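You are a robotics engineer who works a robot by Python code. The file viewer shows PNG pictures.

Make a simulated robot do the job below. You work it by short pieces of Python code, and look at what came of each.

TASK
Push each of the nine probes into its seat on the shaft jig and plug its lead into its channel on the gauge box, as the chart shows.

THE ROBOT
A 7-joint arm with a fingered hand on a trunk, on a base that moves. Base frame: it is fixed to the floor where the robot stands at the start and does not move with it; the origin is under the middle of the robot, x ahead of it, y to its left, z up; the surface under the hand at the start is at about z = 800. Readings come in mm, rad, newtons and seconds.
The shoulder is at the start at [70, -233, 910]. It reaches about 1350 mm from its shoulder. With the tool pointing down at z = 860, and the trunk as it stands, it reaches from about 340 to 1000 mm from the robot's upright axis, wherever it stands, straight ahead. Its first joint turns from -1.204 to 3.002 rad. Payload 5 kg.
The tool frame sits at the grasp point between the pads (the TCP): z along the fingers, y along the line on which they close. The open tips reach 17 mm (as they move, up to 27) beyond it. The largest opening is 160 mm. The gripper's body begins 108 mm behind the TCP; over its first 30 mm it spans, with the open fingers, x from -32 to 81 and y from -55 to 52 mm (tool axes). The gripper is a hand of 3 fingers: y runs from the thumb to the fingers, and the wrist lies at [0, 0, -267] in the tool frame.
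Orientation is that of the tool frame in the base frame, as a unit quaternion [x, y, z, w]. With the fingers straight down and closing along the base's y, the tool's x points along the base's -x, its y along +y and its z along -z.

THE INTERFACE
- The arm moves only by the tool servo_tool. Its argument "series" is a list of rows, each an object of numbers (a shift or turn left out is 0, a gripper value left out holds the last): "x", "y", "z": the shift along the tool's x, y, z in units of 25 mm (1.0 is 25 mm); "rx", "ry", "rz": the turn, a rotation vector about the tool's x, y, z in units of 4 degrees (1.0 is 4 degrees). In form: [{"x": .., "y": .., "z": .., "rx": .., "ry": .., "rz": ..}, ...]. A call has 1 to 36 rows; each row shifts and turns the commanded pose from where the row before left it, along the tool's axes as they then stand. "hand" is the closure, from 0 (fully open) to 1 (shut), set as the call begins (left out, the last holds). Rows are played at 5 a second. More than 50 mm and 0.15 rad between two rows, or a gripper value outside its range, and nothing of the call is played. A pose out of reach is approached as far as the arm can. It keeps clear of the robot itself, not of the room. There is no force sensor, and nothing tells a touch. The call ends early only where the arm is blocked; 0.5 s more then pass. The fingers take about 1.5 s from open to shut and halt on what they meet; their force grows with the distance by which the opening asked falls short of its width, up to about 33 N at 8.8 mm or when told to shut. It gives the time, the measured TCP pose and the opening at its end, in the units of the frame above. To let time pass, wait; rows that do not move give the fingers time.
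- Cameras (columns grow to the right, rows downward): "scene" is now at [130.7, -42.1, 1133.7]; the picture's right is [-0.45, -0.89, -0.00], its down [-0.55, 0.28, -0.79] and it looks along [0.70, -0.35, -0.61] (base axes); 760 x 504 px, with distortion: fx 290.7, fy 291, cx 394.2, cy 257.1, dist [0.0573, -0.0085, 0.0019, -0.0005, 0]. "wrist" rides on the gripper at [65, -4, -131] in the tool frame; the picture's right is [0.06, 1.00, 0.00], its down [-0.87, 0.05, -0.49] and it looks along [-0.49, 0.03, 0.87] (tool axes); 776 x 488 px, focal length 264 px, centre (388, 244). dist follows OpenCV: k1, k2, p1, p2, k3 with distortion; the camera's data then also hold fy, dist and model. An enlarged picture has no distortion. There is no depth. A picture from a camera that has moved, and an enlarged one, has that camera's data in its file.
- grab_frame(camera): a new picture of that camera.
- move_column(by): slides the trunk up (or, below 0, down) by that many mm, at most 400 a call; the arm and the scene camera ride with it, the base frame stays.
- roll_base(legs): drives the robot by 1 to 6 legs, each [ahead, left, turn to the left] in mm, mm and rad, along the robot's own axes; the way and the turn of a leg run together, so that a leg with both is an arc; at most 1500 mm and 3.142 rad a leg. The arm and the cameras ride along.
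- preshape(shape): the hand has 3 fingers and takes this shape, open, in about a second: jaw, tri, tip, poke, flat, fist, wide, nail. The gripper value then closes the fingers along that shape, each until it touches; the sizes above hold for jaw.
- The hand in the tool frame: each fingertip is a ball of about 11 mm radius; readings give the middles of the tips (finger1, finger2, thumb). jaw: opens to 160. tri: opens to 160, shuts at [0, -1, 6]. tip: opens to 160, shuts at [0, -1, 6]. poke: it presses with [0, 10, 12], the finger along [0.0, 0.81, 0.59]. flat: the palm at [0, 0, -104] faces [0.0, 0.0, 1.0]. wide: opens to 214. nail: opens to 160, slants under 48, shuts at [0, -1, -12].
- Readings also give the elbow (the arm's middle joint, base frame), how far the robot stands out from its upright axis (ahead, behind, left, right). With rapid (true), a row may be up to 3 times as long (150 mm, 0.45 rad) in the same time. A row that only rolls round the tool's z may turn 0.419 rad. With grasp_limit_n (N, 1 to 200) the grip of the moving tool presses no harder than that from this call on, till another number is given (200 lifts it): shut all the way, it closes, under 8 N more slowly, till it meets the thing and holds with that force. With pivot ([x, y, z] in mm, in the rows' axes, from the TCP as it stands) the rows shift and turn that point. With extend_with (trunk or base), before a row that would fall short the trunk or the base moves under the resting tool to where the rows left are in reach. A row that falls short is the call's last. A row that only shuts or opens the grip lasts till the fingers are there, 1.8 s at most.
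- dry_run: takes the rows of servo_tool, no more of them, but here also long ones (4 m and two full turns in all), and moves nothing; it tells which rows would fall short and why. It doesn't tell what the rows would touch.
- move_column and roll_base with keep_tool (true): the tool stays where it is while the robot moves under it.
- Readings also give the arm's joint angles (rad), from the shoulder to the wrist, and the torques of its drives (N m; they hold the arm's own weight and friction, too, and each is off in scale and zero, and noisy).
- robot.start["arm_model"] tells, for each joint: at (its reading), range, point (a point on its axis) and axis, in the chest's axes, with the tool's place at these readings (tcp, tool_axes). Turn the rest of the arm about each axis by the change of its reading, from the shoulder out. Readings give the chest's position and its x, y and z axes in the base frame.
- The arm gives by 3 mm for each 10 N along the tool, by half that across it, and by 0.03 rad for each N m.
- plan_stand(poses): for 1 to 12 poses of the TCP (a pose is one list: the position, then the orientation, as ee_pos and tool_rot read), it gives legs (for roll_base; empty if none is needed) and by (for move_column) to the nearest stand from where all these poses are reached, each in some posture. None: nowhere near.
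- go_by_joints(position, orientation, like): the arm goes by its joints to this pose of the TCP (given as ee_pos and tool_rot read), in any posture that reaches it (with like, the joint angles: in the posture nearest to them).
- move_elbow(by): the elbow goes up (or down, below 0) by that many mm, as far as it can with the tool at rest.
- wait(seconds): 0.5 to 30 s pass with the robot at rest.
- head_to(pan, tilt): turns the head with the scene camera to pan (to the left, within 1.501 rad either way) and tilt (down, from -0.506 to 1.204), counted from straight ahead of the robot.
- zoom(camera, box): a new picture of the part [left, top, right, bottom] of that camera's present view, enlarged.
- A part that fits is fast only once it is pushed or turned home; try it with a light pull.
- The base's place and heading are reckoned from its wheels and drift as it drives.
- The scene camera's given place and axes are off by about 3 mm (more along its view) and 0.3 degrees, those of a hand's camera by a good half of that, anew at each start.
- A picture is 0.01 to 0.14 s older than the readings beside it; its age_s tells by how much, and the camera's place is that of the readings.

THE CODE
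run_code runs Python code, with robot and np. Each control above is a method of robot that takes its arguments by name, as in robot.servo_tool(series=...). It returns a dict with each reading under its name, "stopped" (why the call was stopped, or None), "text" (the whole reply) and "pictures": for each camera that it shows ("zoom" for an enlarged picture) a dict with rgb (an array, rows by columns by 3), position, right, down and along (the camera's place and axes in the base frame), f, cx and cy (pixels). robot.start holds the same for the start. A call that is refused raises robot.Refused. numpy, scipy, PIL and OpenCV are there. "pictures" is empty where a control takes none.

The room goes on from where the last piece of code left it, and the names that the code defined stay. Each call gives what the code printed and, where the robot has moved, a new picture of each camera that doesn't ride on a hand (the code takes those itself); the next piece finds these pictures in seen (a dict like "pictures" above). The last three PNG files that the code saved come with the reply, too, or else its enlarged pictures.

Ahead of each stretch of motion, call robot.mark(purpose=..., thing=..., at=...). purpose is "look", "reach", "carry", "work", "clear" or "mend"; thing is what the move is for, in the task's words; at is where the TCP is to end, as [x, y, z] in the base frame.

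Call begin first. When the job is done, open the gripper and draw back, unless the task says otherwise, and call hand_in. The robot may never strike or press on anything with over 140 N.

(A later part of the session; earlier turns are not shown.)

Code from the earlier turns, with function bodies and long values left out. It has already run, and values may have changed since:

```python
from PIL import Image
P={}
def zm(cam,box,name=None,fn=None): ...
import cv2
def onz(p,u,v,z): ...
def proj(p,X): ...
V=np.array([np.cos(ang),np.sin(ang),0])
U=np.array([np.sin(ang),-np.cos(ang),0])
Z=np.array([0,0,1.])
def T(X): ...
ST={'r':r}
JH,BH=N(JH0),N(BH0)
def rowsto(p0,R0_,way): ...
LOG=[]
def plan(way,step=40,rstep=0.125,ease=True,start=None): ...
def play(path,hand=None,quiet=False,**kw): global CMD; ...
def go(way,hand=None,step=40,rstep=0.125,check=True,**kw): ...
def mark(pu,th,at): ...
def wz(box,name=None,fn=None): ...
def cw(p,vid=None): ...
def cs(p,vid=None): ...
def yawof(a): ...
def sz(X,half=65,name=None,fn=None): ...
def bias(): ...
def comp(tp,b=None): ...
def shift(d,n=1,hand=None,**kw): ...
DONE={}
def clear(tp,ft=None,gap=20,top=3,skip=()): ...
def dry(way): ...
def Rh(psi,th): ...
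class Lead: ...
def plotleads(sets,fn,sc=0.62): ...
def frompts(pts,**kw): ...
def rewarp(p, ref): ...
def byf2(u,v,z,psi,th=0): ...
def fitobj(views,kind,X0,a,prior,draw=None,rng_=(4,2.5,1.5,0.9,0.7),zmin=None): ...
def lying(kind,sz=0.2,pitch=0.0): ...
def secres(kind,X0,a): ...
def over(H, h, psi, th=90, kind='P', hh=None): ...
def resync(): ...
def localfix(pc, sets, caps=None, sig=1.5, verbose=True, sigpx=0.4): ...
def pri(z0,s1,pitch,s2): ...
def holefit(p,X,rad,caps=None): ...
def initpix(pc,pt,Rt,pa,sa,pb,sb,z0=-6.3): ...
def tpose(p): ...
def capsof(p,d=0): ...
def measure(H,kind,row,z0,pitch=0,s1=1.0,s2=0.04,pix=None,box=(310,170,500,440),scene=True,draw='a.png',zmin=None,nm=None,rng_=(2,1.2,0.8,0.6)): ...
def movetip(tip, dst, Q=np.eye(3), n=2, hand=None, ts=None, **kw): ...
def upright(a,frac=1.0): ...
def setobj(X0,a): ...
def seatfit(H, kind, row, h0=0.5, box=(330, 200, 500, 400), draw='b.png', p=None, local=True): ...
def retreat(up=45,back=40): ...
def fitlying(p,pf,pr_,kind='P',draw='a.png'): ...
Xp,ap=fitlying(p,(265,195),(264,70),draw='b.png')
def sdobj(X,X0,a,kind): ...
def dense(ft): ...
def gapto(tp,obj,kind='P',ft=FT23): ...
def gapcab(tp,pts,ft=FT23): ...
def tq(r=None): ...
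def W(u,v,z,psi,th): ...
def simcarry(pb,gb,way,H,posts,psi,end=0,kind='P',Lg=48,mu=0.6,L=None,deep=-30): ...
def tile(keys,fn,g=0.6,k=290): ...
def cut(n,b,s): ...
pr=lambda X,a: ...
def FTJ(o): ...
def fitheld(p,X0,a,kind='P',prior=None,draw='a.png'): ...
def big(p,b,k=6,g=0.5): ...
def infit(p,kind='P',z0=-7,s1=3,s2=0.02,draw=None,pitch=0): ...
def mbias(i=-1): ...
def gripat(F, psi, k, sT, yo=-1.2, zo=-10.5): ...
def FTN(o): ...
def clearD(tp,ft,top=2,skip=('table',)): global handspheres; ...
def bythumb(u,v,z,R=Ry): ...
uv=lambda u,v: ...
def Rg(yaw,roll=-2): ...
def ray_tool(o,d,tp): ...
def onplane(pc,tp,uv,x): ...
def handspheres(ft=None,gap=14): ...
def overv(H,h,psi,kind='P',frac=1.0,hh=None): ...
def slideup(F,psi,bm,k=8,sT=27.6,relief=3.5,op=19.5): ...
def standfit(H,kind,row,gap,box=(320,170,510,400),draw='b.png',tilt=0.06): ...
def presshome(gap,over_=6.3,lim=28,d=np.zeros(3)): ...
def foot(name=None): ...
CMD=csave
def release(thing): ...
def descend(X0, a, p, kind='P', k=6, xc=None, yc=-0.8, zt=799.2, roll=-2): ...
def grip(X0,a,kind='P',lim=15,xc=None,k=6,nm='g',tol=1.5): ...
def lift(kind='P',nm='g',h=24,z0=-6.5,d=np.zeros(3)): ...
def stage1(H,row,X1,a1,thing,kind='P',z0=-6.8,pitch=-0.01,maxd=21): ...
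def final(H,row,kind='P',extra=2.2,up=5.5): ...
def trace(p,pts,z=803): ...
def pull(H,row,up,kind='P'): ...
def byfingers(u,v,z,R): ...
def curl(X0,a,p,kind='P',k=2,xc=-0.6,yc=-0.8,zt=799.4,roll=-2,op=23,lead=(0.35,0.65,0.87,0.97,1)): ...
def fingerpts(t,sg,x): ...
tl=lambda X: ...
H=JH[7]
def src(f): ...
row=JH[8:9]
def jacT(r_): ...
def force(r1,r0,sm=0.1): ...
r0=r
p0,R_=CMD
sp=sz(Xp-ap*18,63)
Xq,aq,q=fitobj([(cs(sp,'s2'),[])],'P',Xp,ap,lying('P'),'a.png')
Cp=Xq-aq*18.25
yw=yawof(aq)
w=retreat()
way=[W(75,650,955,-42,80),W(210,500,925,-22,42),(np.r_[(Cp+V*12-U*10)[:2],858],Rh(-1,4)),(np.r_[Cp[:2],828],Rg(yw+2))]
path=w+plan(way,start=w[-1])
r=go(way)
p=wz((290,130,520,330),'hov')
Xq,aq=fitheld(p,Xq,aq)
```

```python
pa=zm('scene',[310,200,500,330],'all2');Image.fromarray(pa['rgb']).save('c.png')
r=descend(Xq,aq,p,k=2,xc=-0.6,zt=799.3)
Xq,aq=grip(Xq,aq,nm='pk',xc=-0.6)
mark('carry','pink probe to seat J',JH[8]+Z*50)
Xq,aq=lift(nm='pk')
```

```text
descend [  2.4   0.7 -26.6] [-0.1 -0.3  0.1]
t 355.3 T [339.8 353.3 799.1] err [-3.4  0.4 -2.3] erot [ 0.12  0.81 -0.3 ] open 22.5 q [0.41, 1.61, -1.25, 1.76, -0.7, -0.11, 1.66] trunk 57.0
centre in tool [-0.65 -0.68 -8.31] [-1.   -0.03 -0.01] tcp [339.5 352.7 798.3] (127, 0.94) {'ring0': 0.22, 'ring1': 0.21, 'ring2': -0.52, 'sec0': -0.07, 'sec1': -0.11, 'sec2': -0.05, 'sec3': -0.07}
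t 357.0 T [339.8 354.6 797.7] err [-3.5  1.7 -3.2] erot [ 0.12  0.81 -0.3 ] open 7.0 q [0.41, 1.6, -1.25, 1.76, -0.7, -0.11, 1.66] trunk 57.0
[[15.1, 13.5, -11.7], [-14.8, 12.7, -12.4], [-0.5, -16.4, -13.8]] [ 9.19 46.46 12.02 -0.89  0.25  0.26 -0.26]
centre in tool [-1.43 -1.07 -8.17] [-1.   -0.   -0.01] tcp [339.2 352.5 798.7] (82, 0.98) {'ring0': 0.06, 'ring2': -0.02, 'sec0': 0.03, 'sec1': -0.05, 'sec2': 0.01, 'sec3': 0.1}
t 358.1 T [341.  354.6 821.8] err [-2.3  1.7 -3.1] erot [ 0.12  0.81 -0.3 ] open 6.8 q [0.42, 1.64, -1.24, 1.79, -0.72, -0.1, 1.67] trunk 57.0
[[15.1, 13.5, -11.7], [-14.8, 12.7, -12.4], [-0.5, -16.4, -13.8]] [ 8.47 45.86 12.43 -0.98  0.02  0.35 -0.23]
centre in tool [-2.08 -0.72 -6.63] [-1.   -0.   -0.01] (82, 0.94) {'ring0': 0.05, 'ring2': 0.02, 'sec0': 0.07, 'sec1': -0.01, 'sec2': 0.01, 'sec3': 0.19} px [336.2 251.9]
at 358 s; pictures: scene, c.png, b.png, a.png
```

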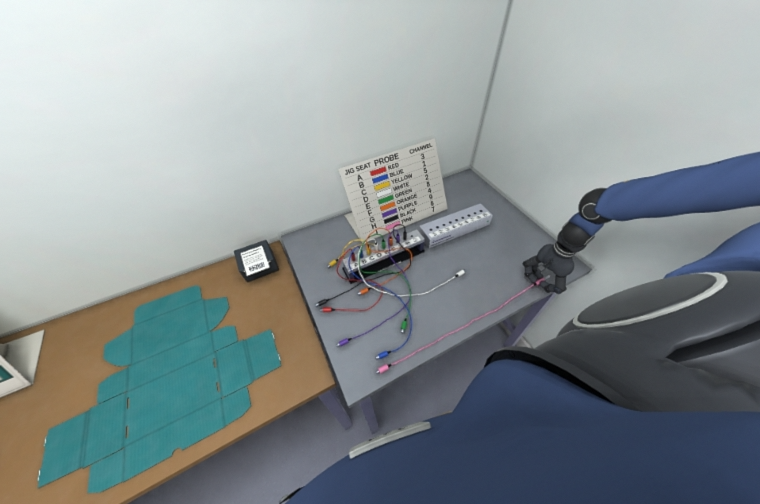

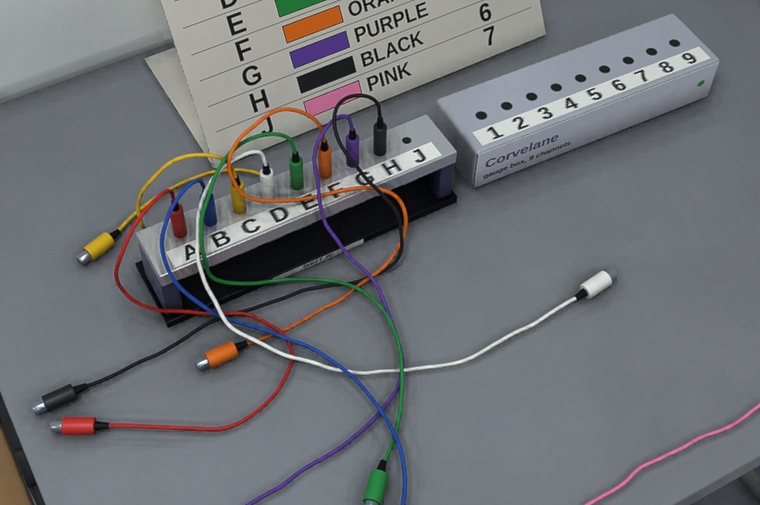

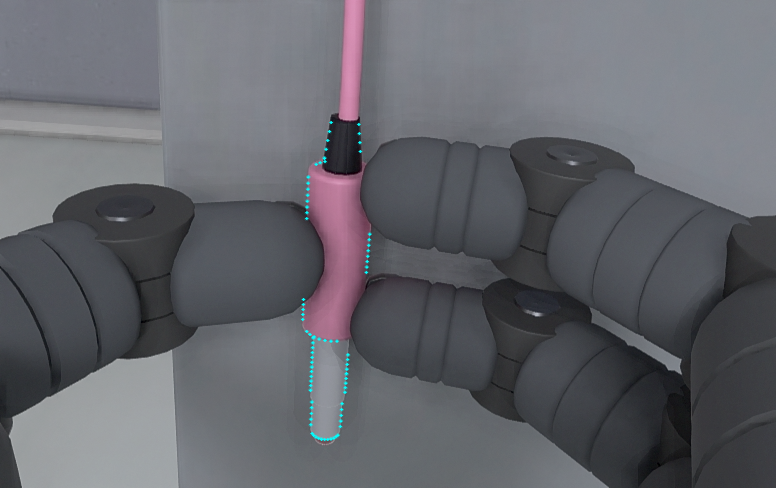

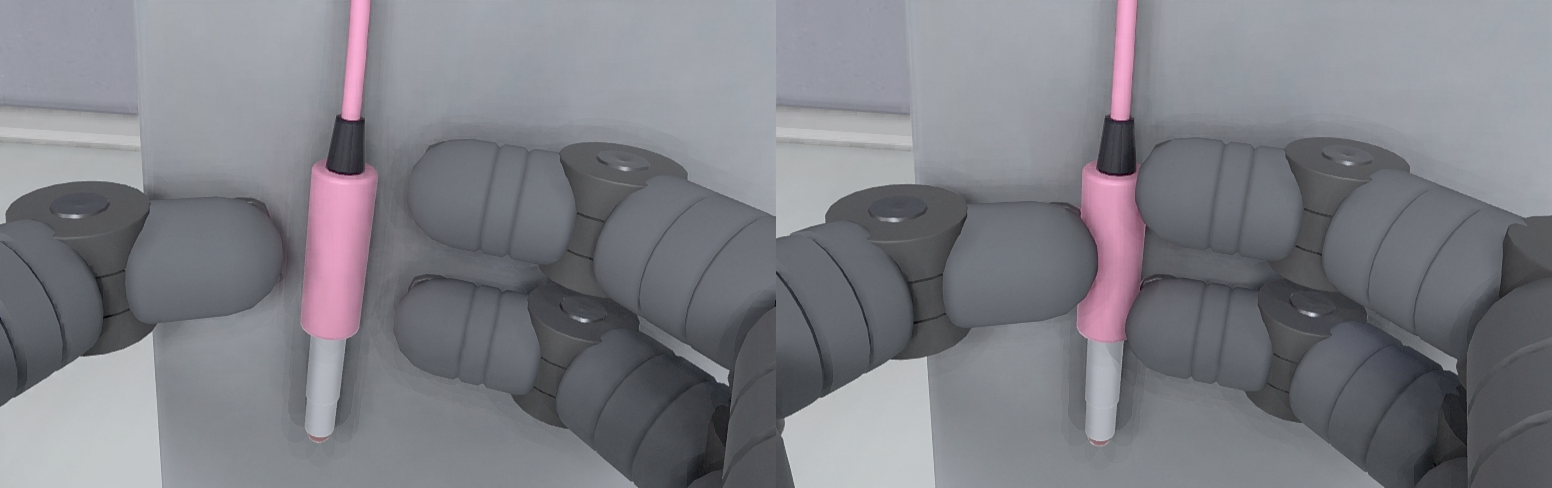

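```python
H=JH[8].copy();posts=[T(h) for h in JH[:8]]
p1=P['all1']
pk=trace(p1,[(650,236),(600,262),(550,297),(490,325),(470,340),(400,380),(330,412),(258,450)]);print(pk.round(0).tolist())
bl=trace(p1,[(222,429),(250,417),(258,413),(290,398),(312,365),(317,325),(303,290),(275,258),(240,235),(210,222)]);print(bl.round(0).tolist())
gr=trace(p1,[(292,358),(300,322),(312,290),(315,250),(305,215)]);wh=trace(p1,[(466,186),(443,201),(400,226),(360,250),(290,257),(230,245),(190,222)]);print(gr.round(0).tolist(),wh.round(0).tolist())
L0=frompts(pk,Lg=55);L0.carry(0,'P',ST['h'],tuple(CMD),[tuple(CMD)],settle=12)
fin=[overv(H,42,-46),overv(H,10,-46)]
ways={'a':[W(335,375,880,0,3),W(250,520,985,0,10),W(40,620,1010,-20,30),W(-5,675,995,-40,70)]+fin,
'b':[W(350,400,880,0,3),W(345,560,960,10,8),W(180,640,1020,0,15),W(0,665,1010,-35,50),W(0,690,985,-44,82)]+fin,
'c':[W(330,380,900,0,5),W(200,520,1010,-5,20),W(60,640,1010,-30,55),W(15,690,990,-44,82)]+fin}
sets=[]
for k,w_ in ways.items():
    L,Xa=simcarry(None,None,w_,H,posts,-46,L=L0)
    sets.append([(L.X,'pink'),(bl,'blue'),(gr,'green'),(wh,'white')]);print(k,L.X[-1].round(),len(plan(w_)))
plotleads(sets,'a.png')
```

```text
[[313.0, 353.0, 803.0], [231.0, 355.0, 803.0], [145.0, 348.0, 803.0], [59.0, 354.0, 803.0], [27.0, 350.0, 803.0], [-72.0, 350.0, 803.0], [-160.0, 357.0, 803.0], [-249.0, 359.0, 803.0]]
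[[-272.0, 398.0, 803.0], [-240.0, 395.0, 803.0], [-230.0, 394.0, 803.0], [-191.0, 392.0, 803.0], [-149.0, 413.0, 803.0], [-119.0, 453.0, 803.0], [-110.0, 501.0, 803.0], [-117.0, 556.0, 803.0], [-140.0, 607.0, 803.0], [-164.0, 644.0, 803.0]]
[[-165.0, 432.0, 803.0], [-134.0, 466.0, 803.0], [-100.0, 496.0, 803.0], [-68.0, 542.0, 803.0], [-52.0, 593.0, 803.0]] [[158.0, 528.0, 803.0], [117.0, 524.0, 803.0], [45.0, 519.0, 803.0], [-19.0, 514.0, 803.0], [-100.0, 548.0, 803.0], [-158.0, 600.0, 803.0], [-187.0, 656.0, 803.0]]
len 563.0
a [-232.  353.  807.] 25
b [-149.  360.  807.] 27
c [-239.  354.  807.] 22
at 358 s; pictures: a.png
```

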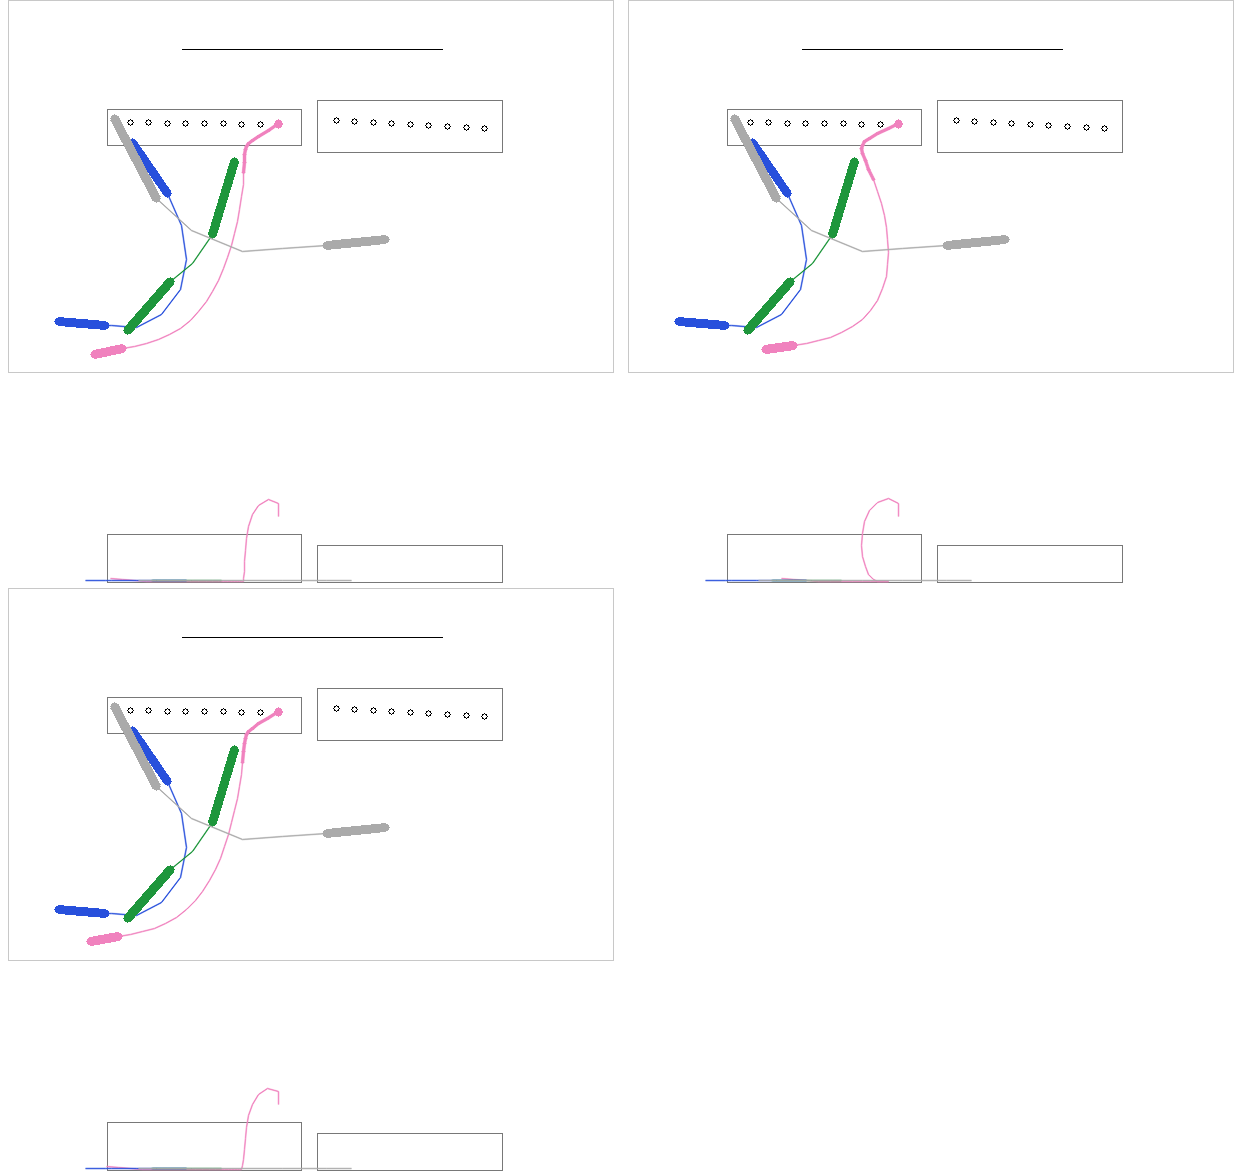

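```python
w_=ways['b'];print(min(clear(x,FTN(7),top=1) for x in plan(w_)[3:]))
mark('carry','pink probe to seat J',w_[-1][0])
r=go(w_)
row=JH[8:9]
X1,a1=measure(H,'P',row,-6.6,pitch=-0.01)
```

```text
[(16.8, 'H', 'thtip')]
t 364.1 T [ 34.2 725.4 940.3] err [-1.3  0.9 -1.2] erot [ 0.06  0.5  -0.19] open 6.2 q [0.25, 1.14, -0.96, 1.49, 0.43, 0.68, 2.67] trunk 57.0
holes 1 cam shift [-0.58  0.89  1.04] res px 0.02 rad [4.57]
no holes
(77, 0.94) tool [-19.46  -0.53  -7.62] [-1.   -0.   -0.04] tip-hole [-0.74 -1.3  11.18] axis [ 0.01 -0.02 -1.  ] {'ring0': 0.01, 'ring2': 0.13, 'sec0': -0.07, 'sec1': -0.38, 'sec2': -0.18, 'sec3': 0.05}
(123, 0.9) tool [-19.4   -0.53  -7.76] [-1.   -0.   -0.04] tip-hole [-0.78 -1.25 11.24] axis [ 0.01 -0.02 -1.  ] {'ring0': -0.06, 'ring2': 0.24, 'sec0': -0.07, 'sec1': -0.38, 'sec2': -0.15, 'sec3': 0.05}
at 364 s; pictures: scene, a.png
```

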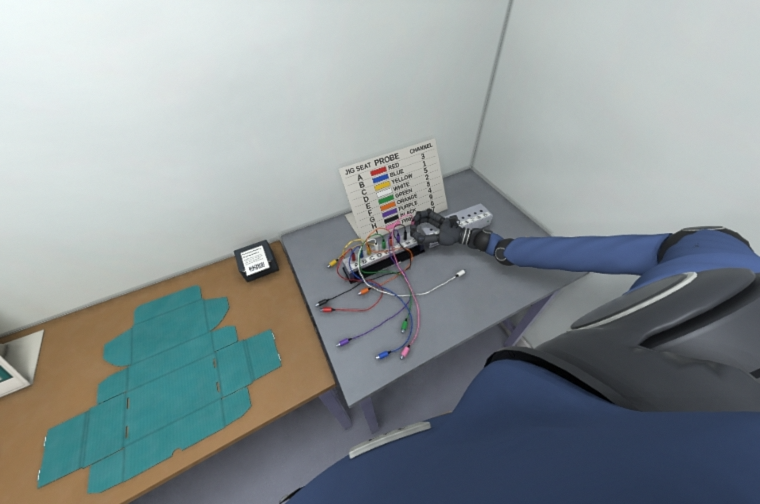

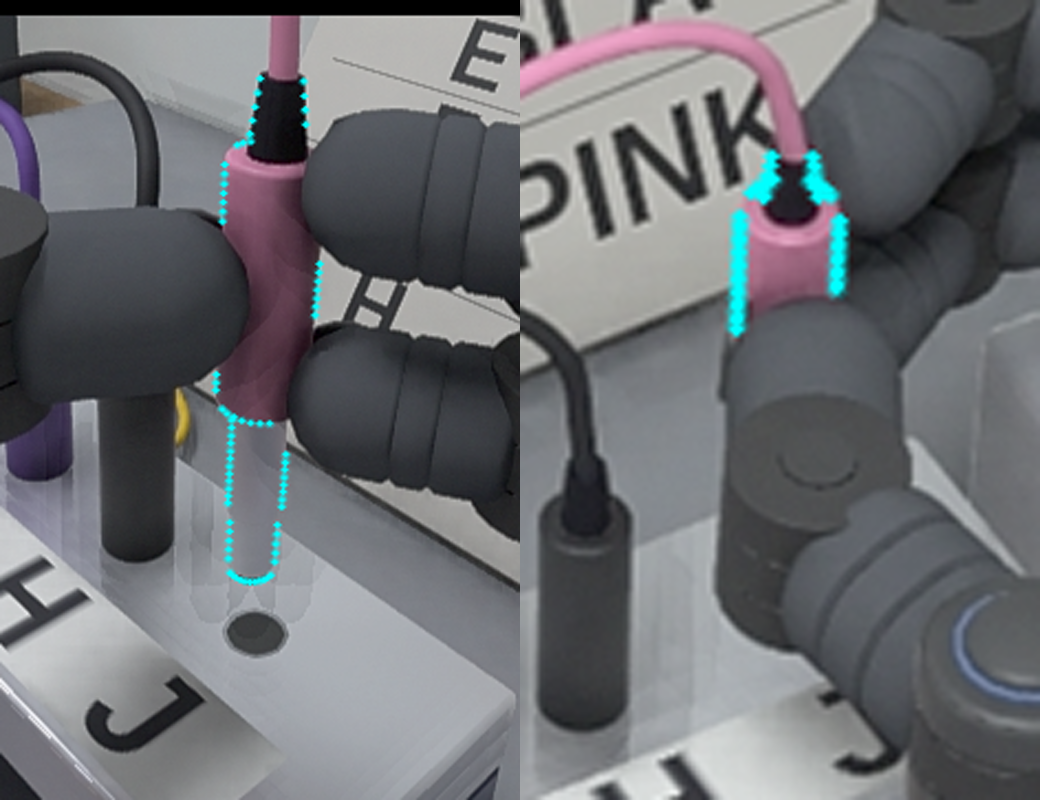

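```python
localfix0=localfix
REF={}
def nbfit(pc,caps,Hn,kind,draw=None,z=-0.35):
    pr=lambda X,a:np.r_[(X[2]-Hn[2]-z)/0.05,a[:2]/0.012]
    Xn,an,q=fitobj([(pc,caps)],kind,Hn+Z*z,-Z,pr,draw,rng_=(3,2,1.2,0.8,0.6),zmin=Hn[2]-0.6);return Xn,an,q
def localfix(pc,sets,caps=None,sig=1.5,verbose=True,sigpx=0.4):
    if not REF.get('on') or np.linalg.norm(np.array(pc['position'])-REF['H'])>260: return localfix0(pc,sets,caps,sig,verbose,sigpx)
    Xn,an,q=nbfit(pc,caps,REF['H'],REF['kind']);d=REF['X']-Xn;ry=Xn-np.array(pc['position']);ry/=np.linalg.norm(ry);d=d-ry*(d@ry)
    o=dict(pc);o['position']=np.array(pc['position'])+d;print('nb shift',T(d).round(2),q,T(an).round(3));return o,d
p=ST['lastp'];wl,dw=localfix0(cw(p),[(row,4.4)],capsof(p),sig=2)
Xn,an,q=nbfit(wl,capsof(p,dw),JH[7],'P','a.png');print(T(Xn-JH[7]).round(2),T(an).round(3),q)
REF.update(on=True,H=JH[7],X=Xn,kind='P');_=localfix(cw(p),[(row,4.4)],capsof(p))
```

```text
holes 1 cam shift [-0.58  0.89  1.04] res px 0.02 rad [4.57]
[-0.19  0.24 -0.35] [-0. -0. -1.] (57, 0.93)
nb shift [-0.53  0.8   1.07] (57, 0.77) [-0. -0. -1.]
at 364 s; pictures: a.png
```

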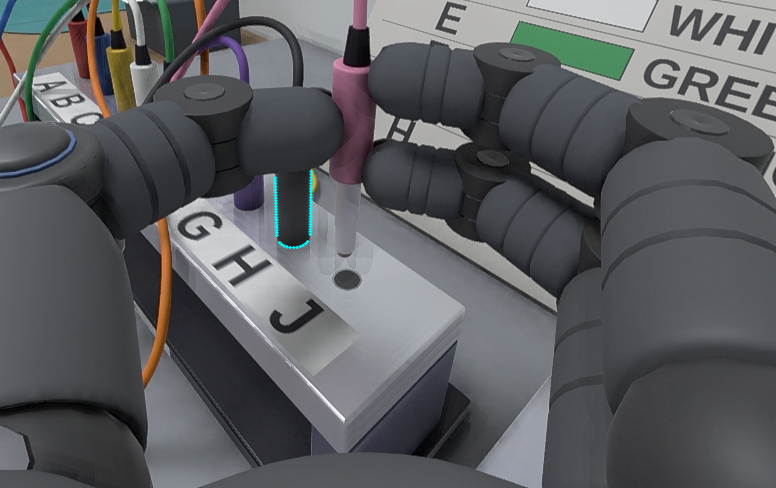

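```python
def localfix(pc,sets,caps=None,sig=1.5,verbose=True,sigpx=0.4):
    if not REF.get('on') or np.linalg.norm(np.array(pc['position'])-REF['H'])>260: return localfix0(pc,sets,caps,sig,verbose,sigpx)
    try: Xn,an,q=nbfit(pc,caps,REF['H'],REF['kind'])
    except Exception as e: print('nb failed');return pc,np.zeros(3)
    d=REF['X']-Xn;ry=Xn-np.array(pc['position']);ry/=np.linalg.norm(ry);d=d-ry*(d@ry);print('nb shift',T(d).round(2),q,T(an).round(3))
    if q[0]<15 or np.linalg.norm(d)>3.5: return pc,np.zeros(3)
    o=dict(pc);o['position']=np.array(pc['position'])+d;return o,d
X1,bm=stage1(H,row,X1,a1,'push pink probe into seat J',z0=-7.2,pitch=-0.03)
```

```text
t 364.9 T [ 34.6 726.5 933.1] err [-1.9  1.2  0.5] erot [ 0.07  0.38 -0.01] open 6.2 q [0.24, 1.12, -0.96, 1.46, 0.44, 0.7, 2.67] trunk 57.0
nb shift [-0.54  0.4   0.85] (44, 0.86) [-0. -0. -1.]
no holes
(77, 0.95) tool [-19.27  -0.55  -7.5 ] [-1.   -0.   -0.02] tip-hole [-1.71  0.94  2.04] axis [-0.01  0.01 -1.  ] {'ring0': 0.13, 'ring2': -0.05, 'sec0': -0.09, 'sec1': -0.2, 'sec2': -0.06, 'sec3': 0.05}
(124, 0.88) tool [-19.13  -0.55  -7.7 ] [-1.   -0.   -0.02] tip-hole [-1.58  0.8   2.18] axis [-0.01  0.01 -1.  ] {'ring0': 0.14, 'ring2': -0.09, 'sec0': -0.1, 'sec1': -0.2, 'sec2': -0.07, 'sec3': 0.04}
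depth 21 [19.17 40.   15.86  5.67  3.33  0.97 -0.23]
t 366.5 T [ 37.6 726.3 910.2] err [-0.5  1.8  2.3] erot [ 0.25  0.4  -0.09] open 4.3 q [0.24, 1.08, -0.96, 1.41, 0.44, 0.73, 2.66] trunk 57.0
[15.73 36.43 10.92  2.21  1.23 -0.08 -0.3 ] [[14.7, 12.2, -11.6], [-14.5, 12.3, -11.2], [0.3, -14.8, -14.4]]
nb shift [-0.47  0.84  1.42] (24, 0.88) [-0. -0. -1.]
gap [ 0.1   0.09 13.23] [-0. -0. -1.] (37, 0.46) {'ring0': -0.03, 'sec0': 0.0, 'sec1': -0.12}
at 367 s; pictures: scene, a.png, b.png
```

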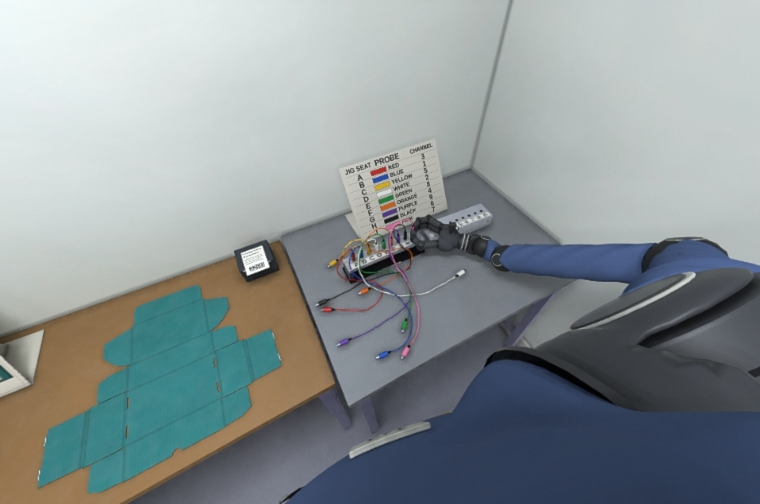

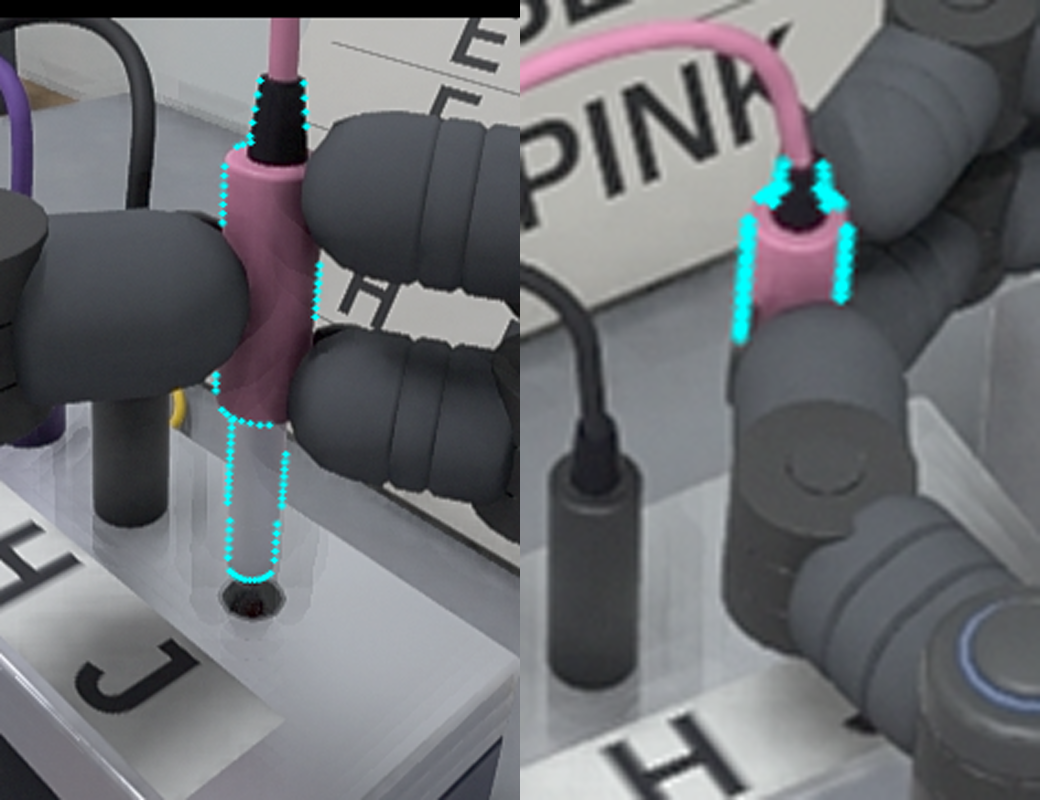

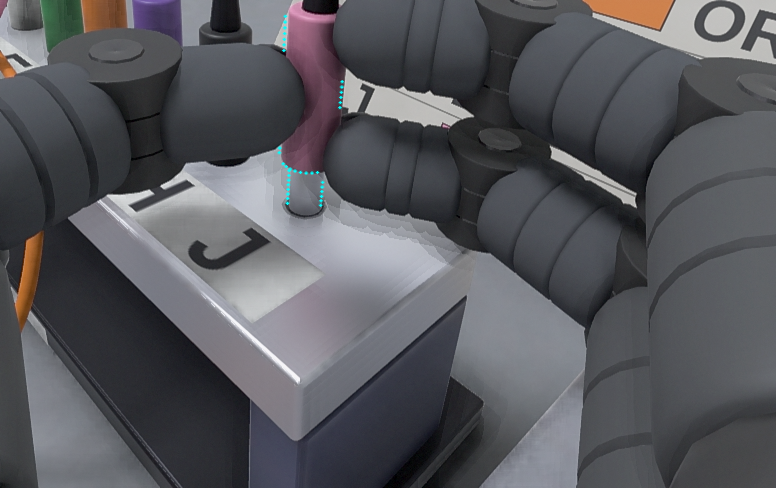

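```python
gap=float(X1[2]-H[2])
r=slideup(H+Z*gap,-46,bm,sT=28);r0=r
X1,a1=standfit(H,'P',row,gap)
```

```text
slide [-2.3  3.3 11.8] [(5.4, 'H', 'thtip'), (18.2, 'jig', 'f2tip')]
t 367.7 T [ 33.  728.8 919. ] err [-2.9  1.1 -0.8] erot [ 0.    0.45 -0.28] open 18.3 q [0.27, 1.12, -1.0, 1.45, 0.42, 0.68, 2.52] trunk 57.0
nb shift [-1.4  -0.3   1.12] (29, 1.0) [-0.  0. -1.]
no holes
gap [-0.15  0.17 13.23] axis [ 0.02 -0.01 -1.  ] (142, 0.88) in tool at x=0 [ 0.  -0.8 -9.6] sT 28.2 [-0.99 -0.14 -0.02]
at 368 s; pictures: scene, b.png
```

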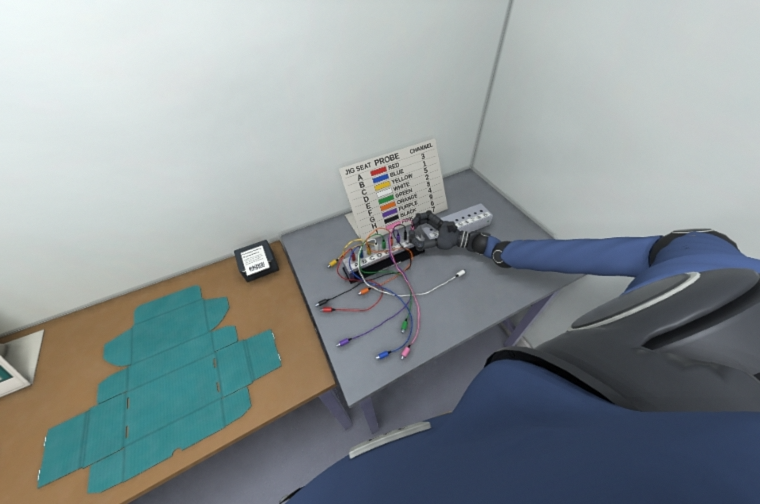

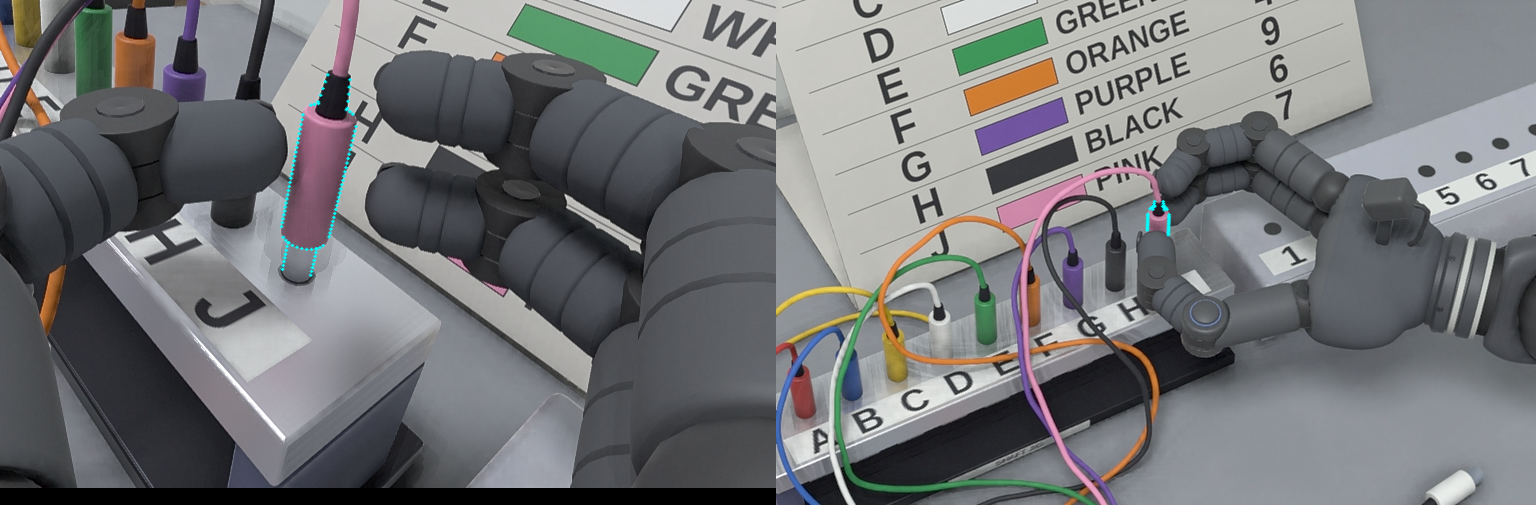

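```python
gap=float(X1[2]-H[2])
r=presshome(gap,over_=8.2,lim=200);print(force(r,r0))
X1,a1=seatfit(H,'P',row,h0=0.0);foot()
```

```text
t 370.1 T [ 34.6 729.1 906.9] err [-1.3  1.4  8.6] erot [ 0.02  0.55 -0.02] open 4.0 q [0.28, 1.09, -1.02, 1.41, 0.43, 0.7, 2.53] trunk 57.0
[11.58 36.45  7.13 -3.13 -1.05 -2.24 -0.41] [[14.9, 10.5, -12.4], [-14.8, 10.3, -11.9], [-0.1, -17.1, -12.9]]
(array([  2.2,   6.1, -17.7]), array([ 0.03, -0.05,  0.04]), array([-1.5, -0.4,  0.2,  0.5,  0.3, -0.1,  0. ]))
nb shift [ 0.01 -0.71 -0.76] (14, 0.93) [ 0.  0. -1.]
gap [ 0.1   0.08 -1.55] [-0.01 -0.01 -1.  ] (29, 0.48) {'sec0': -0.09}
at 370 s; pictures: scene, b.png, a.png
```

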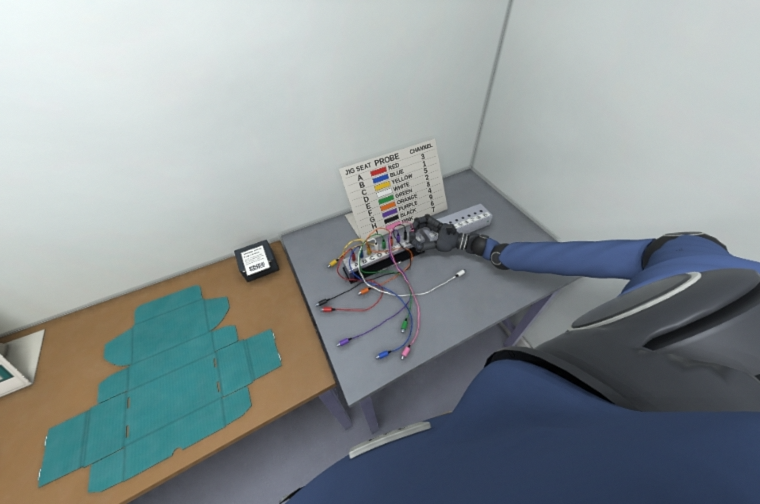

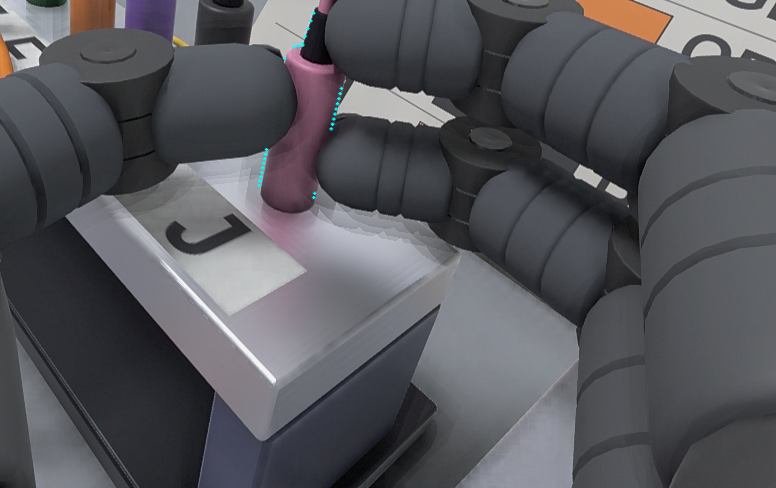

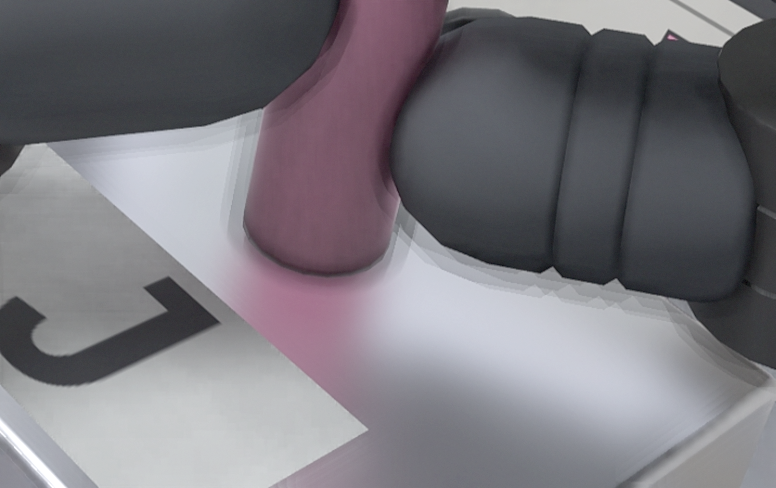

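```python
def lightpull(r0,unload=8.0,up=3.2,lim=4):
    p0,R_=CMD;r=play([(p0+Z*unload*0.6,R_),(p0+Z*unload,R_)],hand=1.0,grasp_limit_n=14);print('unloaded',force(r,r0)[0])
    r=play([(p0+Z*(unload+up*0.5),R_),(p0+Z*(unload+up),R_)],hand=1.0,grasp_limit_n=lim);print('pull',force(r,r0)[0],r['fingertips']);return r
r=lightpull(r0,8.3)
foot()
```

```text
t 371.0 T [ 35.6 727.9 906.3] err [-0.3  0.2 -0.3] erot [-0.12  0.48 -0.22] open 3.3 q [0.28, 1.1, -1.01, 1.43, 0.43, 0.69, 2.52] trunk 57.0
unloaded [ 0.6  0.7 -0.9]
t 371.9 T [ 37.  728.  908.1] err [ 1.2  0.3 -1.7] erot [-0.04  0.51 -0.2 ] open 3.3 q [0.27, 1.1, -1.01, 1.43, 0.43, 0.69, 2.52] trunk 57.0
pull [-0.4  1.1  9.7] [[15.1, 11.0, -11.0], [-15.6, 10.5, -11.2], [-0.1, -17.8, -12.5]]
at 372 s; pictures: scene, a.png
```

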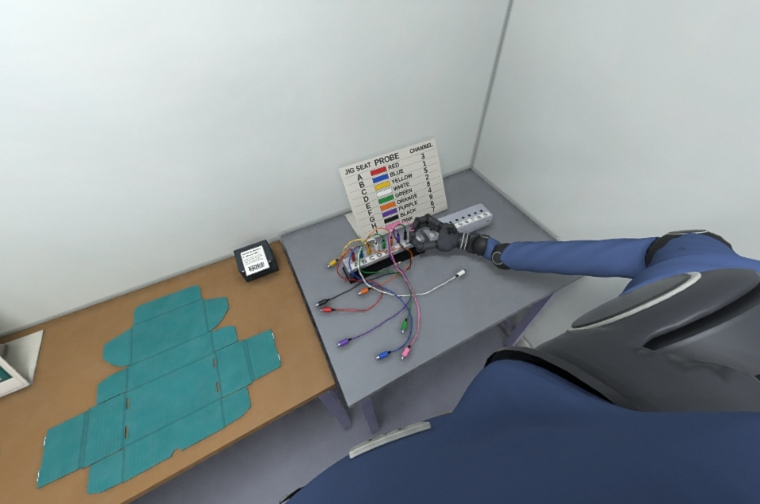

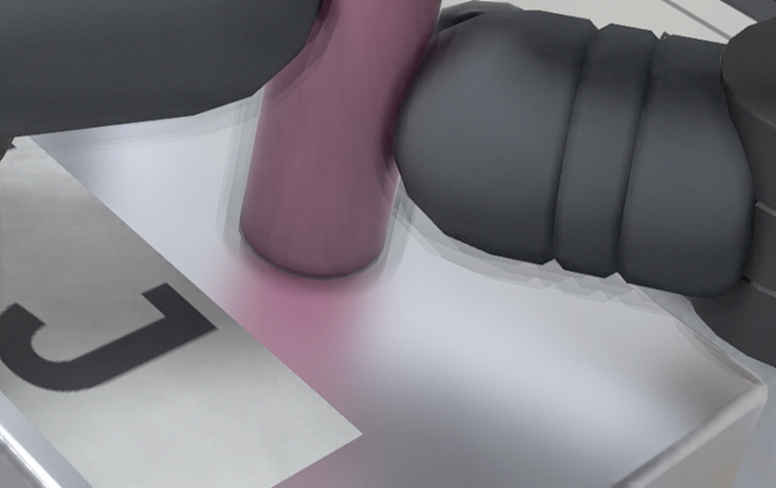

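```python
DONE['J']=(H.copy(),'P')
p0,R_=CMD;zt_=R_[:,2].copy();zt_[2]=0;zt_/=np.linalg.norm(zt_)
w=[(p0-Z*3.5,R_),(p0-Z*3.5,R_),(p0-zt_*6-Z*2,R_),(p0-zt_*20+Z*3,R_),(p0-zt_*40+Z*18,R_)]
mark('clear','pink probe',w[-1][0]);r=play(w,hand=1-26/160,grasp_limit_n=200)
p=wz((300,215,420,295),'jf');Image.fromarray(p['rgb']).save('a.png')
pa=zm('scene',[310,225,480,375],'all3','b.png')
```

```text
t 373.4 T [ 62.1 700.9 926.4] err [-1.5  1.9 -1.4] erot [-0.03  0.34 -0.22] open 24.5 q [0.22, 1.17, -0.98, 1.47, 0.47, 0.71, 2.56] trunk 57.0
at 373 s; pictures: scene, a.png, b.png
```

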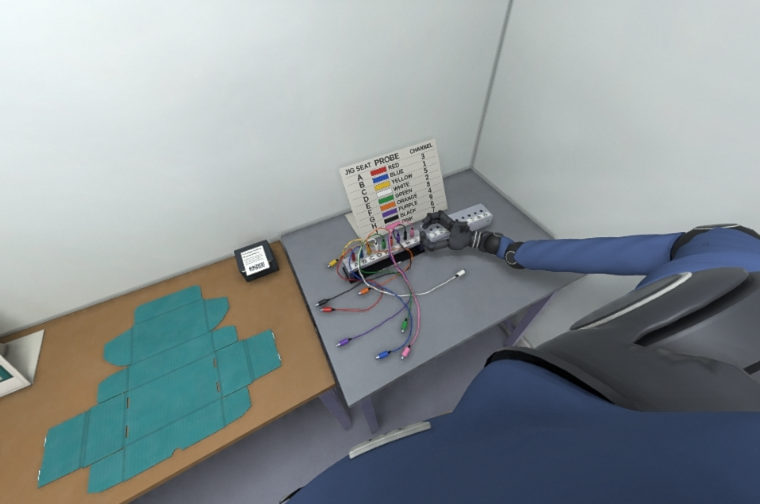

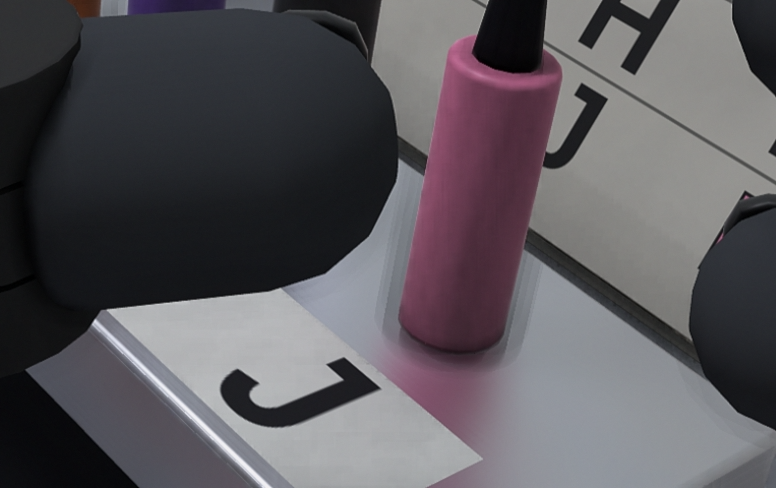

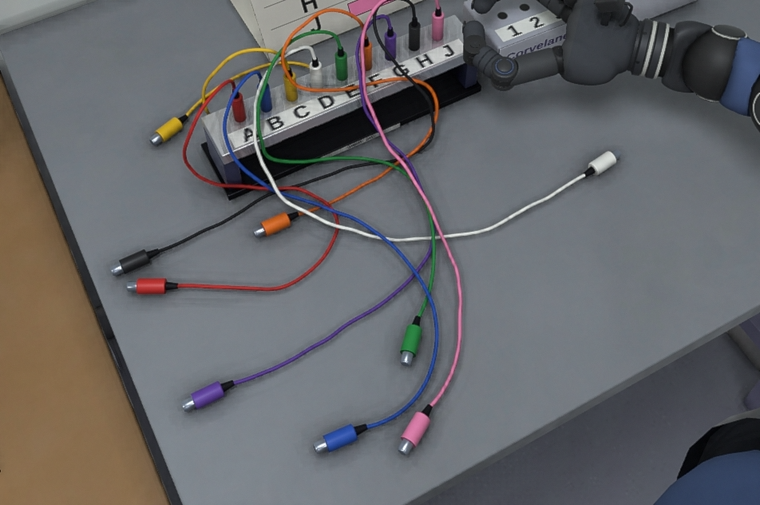

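```python
REF['on']=False
p3_=P['all3'];s3=cs(p3_,'s2')
PIX={'blue':((327,443),(356,433)),'pink':((409,441),(423,414)),'green':((410,352),(415,326)),'purple':((195,401),(222,390)),'red':((139,287),(165,286)),'black':((122,266),(147,256)),'orange':((265,228),(288,219)),'yellow':((161,134),(180,122)),'white':((611,157),(592,168))}
PL={};ims=[]
def fitplug(name,Xg,ag,half=63,draw='t.png'):
    sp=sz(Xg-ag*15,half);X_,a_,q=fitobj([(cs(sp,'s2'),[])],'G',Xg,ag,lying('G'),draw)
    print(name,'centre',T(X_-a_*15).round(1),'yaw',round(yawof(a_),1),q,secres('G',X_,a_));PL[name]=(X_,a_)
    uv_=proj(cs(sp,'s2'),X_-a_*15)[0].astype(int);im=np.pad(np.array(Image.open(draw)),((70,70),(70,70),(0,0)));return cv2.resize(im[uv_[1]:uv_[1]+140,uv_[0]:uv_[0]+140],(420,420),interpolation=cv2.INTER_CUBIC)
for k,(f_,b_) in PIX.items():
    A_=onz(s3,*f_,808.3);B_=onz(s3,*b_,808.3);a_=(A_-B_)/np.linalg.norm(A_-B_);ims.append(fitplug(k,(A_+B_)/2+a_*15,a_))
Image.fromarray(np.vstack([np.hstack(ims[i:i+3]) for i in (0,3,6)])).save('a.png')
import os;os.remove('t.png')
```

```text
blue centre [-256.   395.6  808.3] yaw 174.4 (88, 0.69) {'ring1': 0.02, 'ring2': -0.65, 'sec0': -0.25, 'sec1': -0.26, 'sec2': 0.02}
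pink centre [-191.7  369.   808.3] yaw -151.0 (92, 0.8) {'ring0': -0.59, 'ring1': 0.1, 'ring2': -1.36, 'sec0': -0.18, 'sec1': -0.26, 'sec2': -0.21}
green centre [-152.1  445.2  808.3] yaw -134.4 (89, 0.7) {'ring1': 0.03, 'ring2': 0.39, 'sec0': -0.26, 'sec1': -0.29, 'sec2': -0.01}
purple centre [-345.5  491.8  808.3] yaw 178.2 (88, 0.68) {'ring1': 0.1, 'ring2': -0.16, 'sec0': -0.36, 'sec1': -0.28, 'sec2': -0.07}
red centre [-349.3  623.6  808.3] yaw 151.6 (96, 0.55) {'ring0': -0.08, 'ring1': 0.4, 'ring2': 0.39, 'sec0': -0.3, 'sec1': -0.43, 'sec2': -0.1}
black centre [-355.6  658.8  808.3] yaw 179.9 (87, 0.64) {'ring1': 0.08, 'ring2': -0.26, 'sec0': 0.14, 'sec1': -0.2, 'sec2': -0.0}
orange centre [-209.3  629.4  808.3] yaw 179.2 (94, 0.55) {'ring0': -0.82, 'ring1': 0.29, 'ring2': -0.46, 'sec0': -0.34, 'sec1': -0.25, 'sec2': -0.16}
yellow centre [-260.5  800.7  808.3] yaw -162.1 (92, 0.59) {'ring0': 0.24, 'ring1': 1.16, 'ring2': -0.29, 'sec0': -0.38, 'sec1': -0.14, 'sec2': -0.28}
white centre [135.3 524.4 808.3] yaw 7.4 (94, 0.79) {'ring0': 0.03, 'ring1': -0.4, 'ring2': 0.35, 'sec0': -0.2, 'sec1': -0.35, 'sec2': -0.16}
at 373 s; pictures: a.png
```

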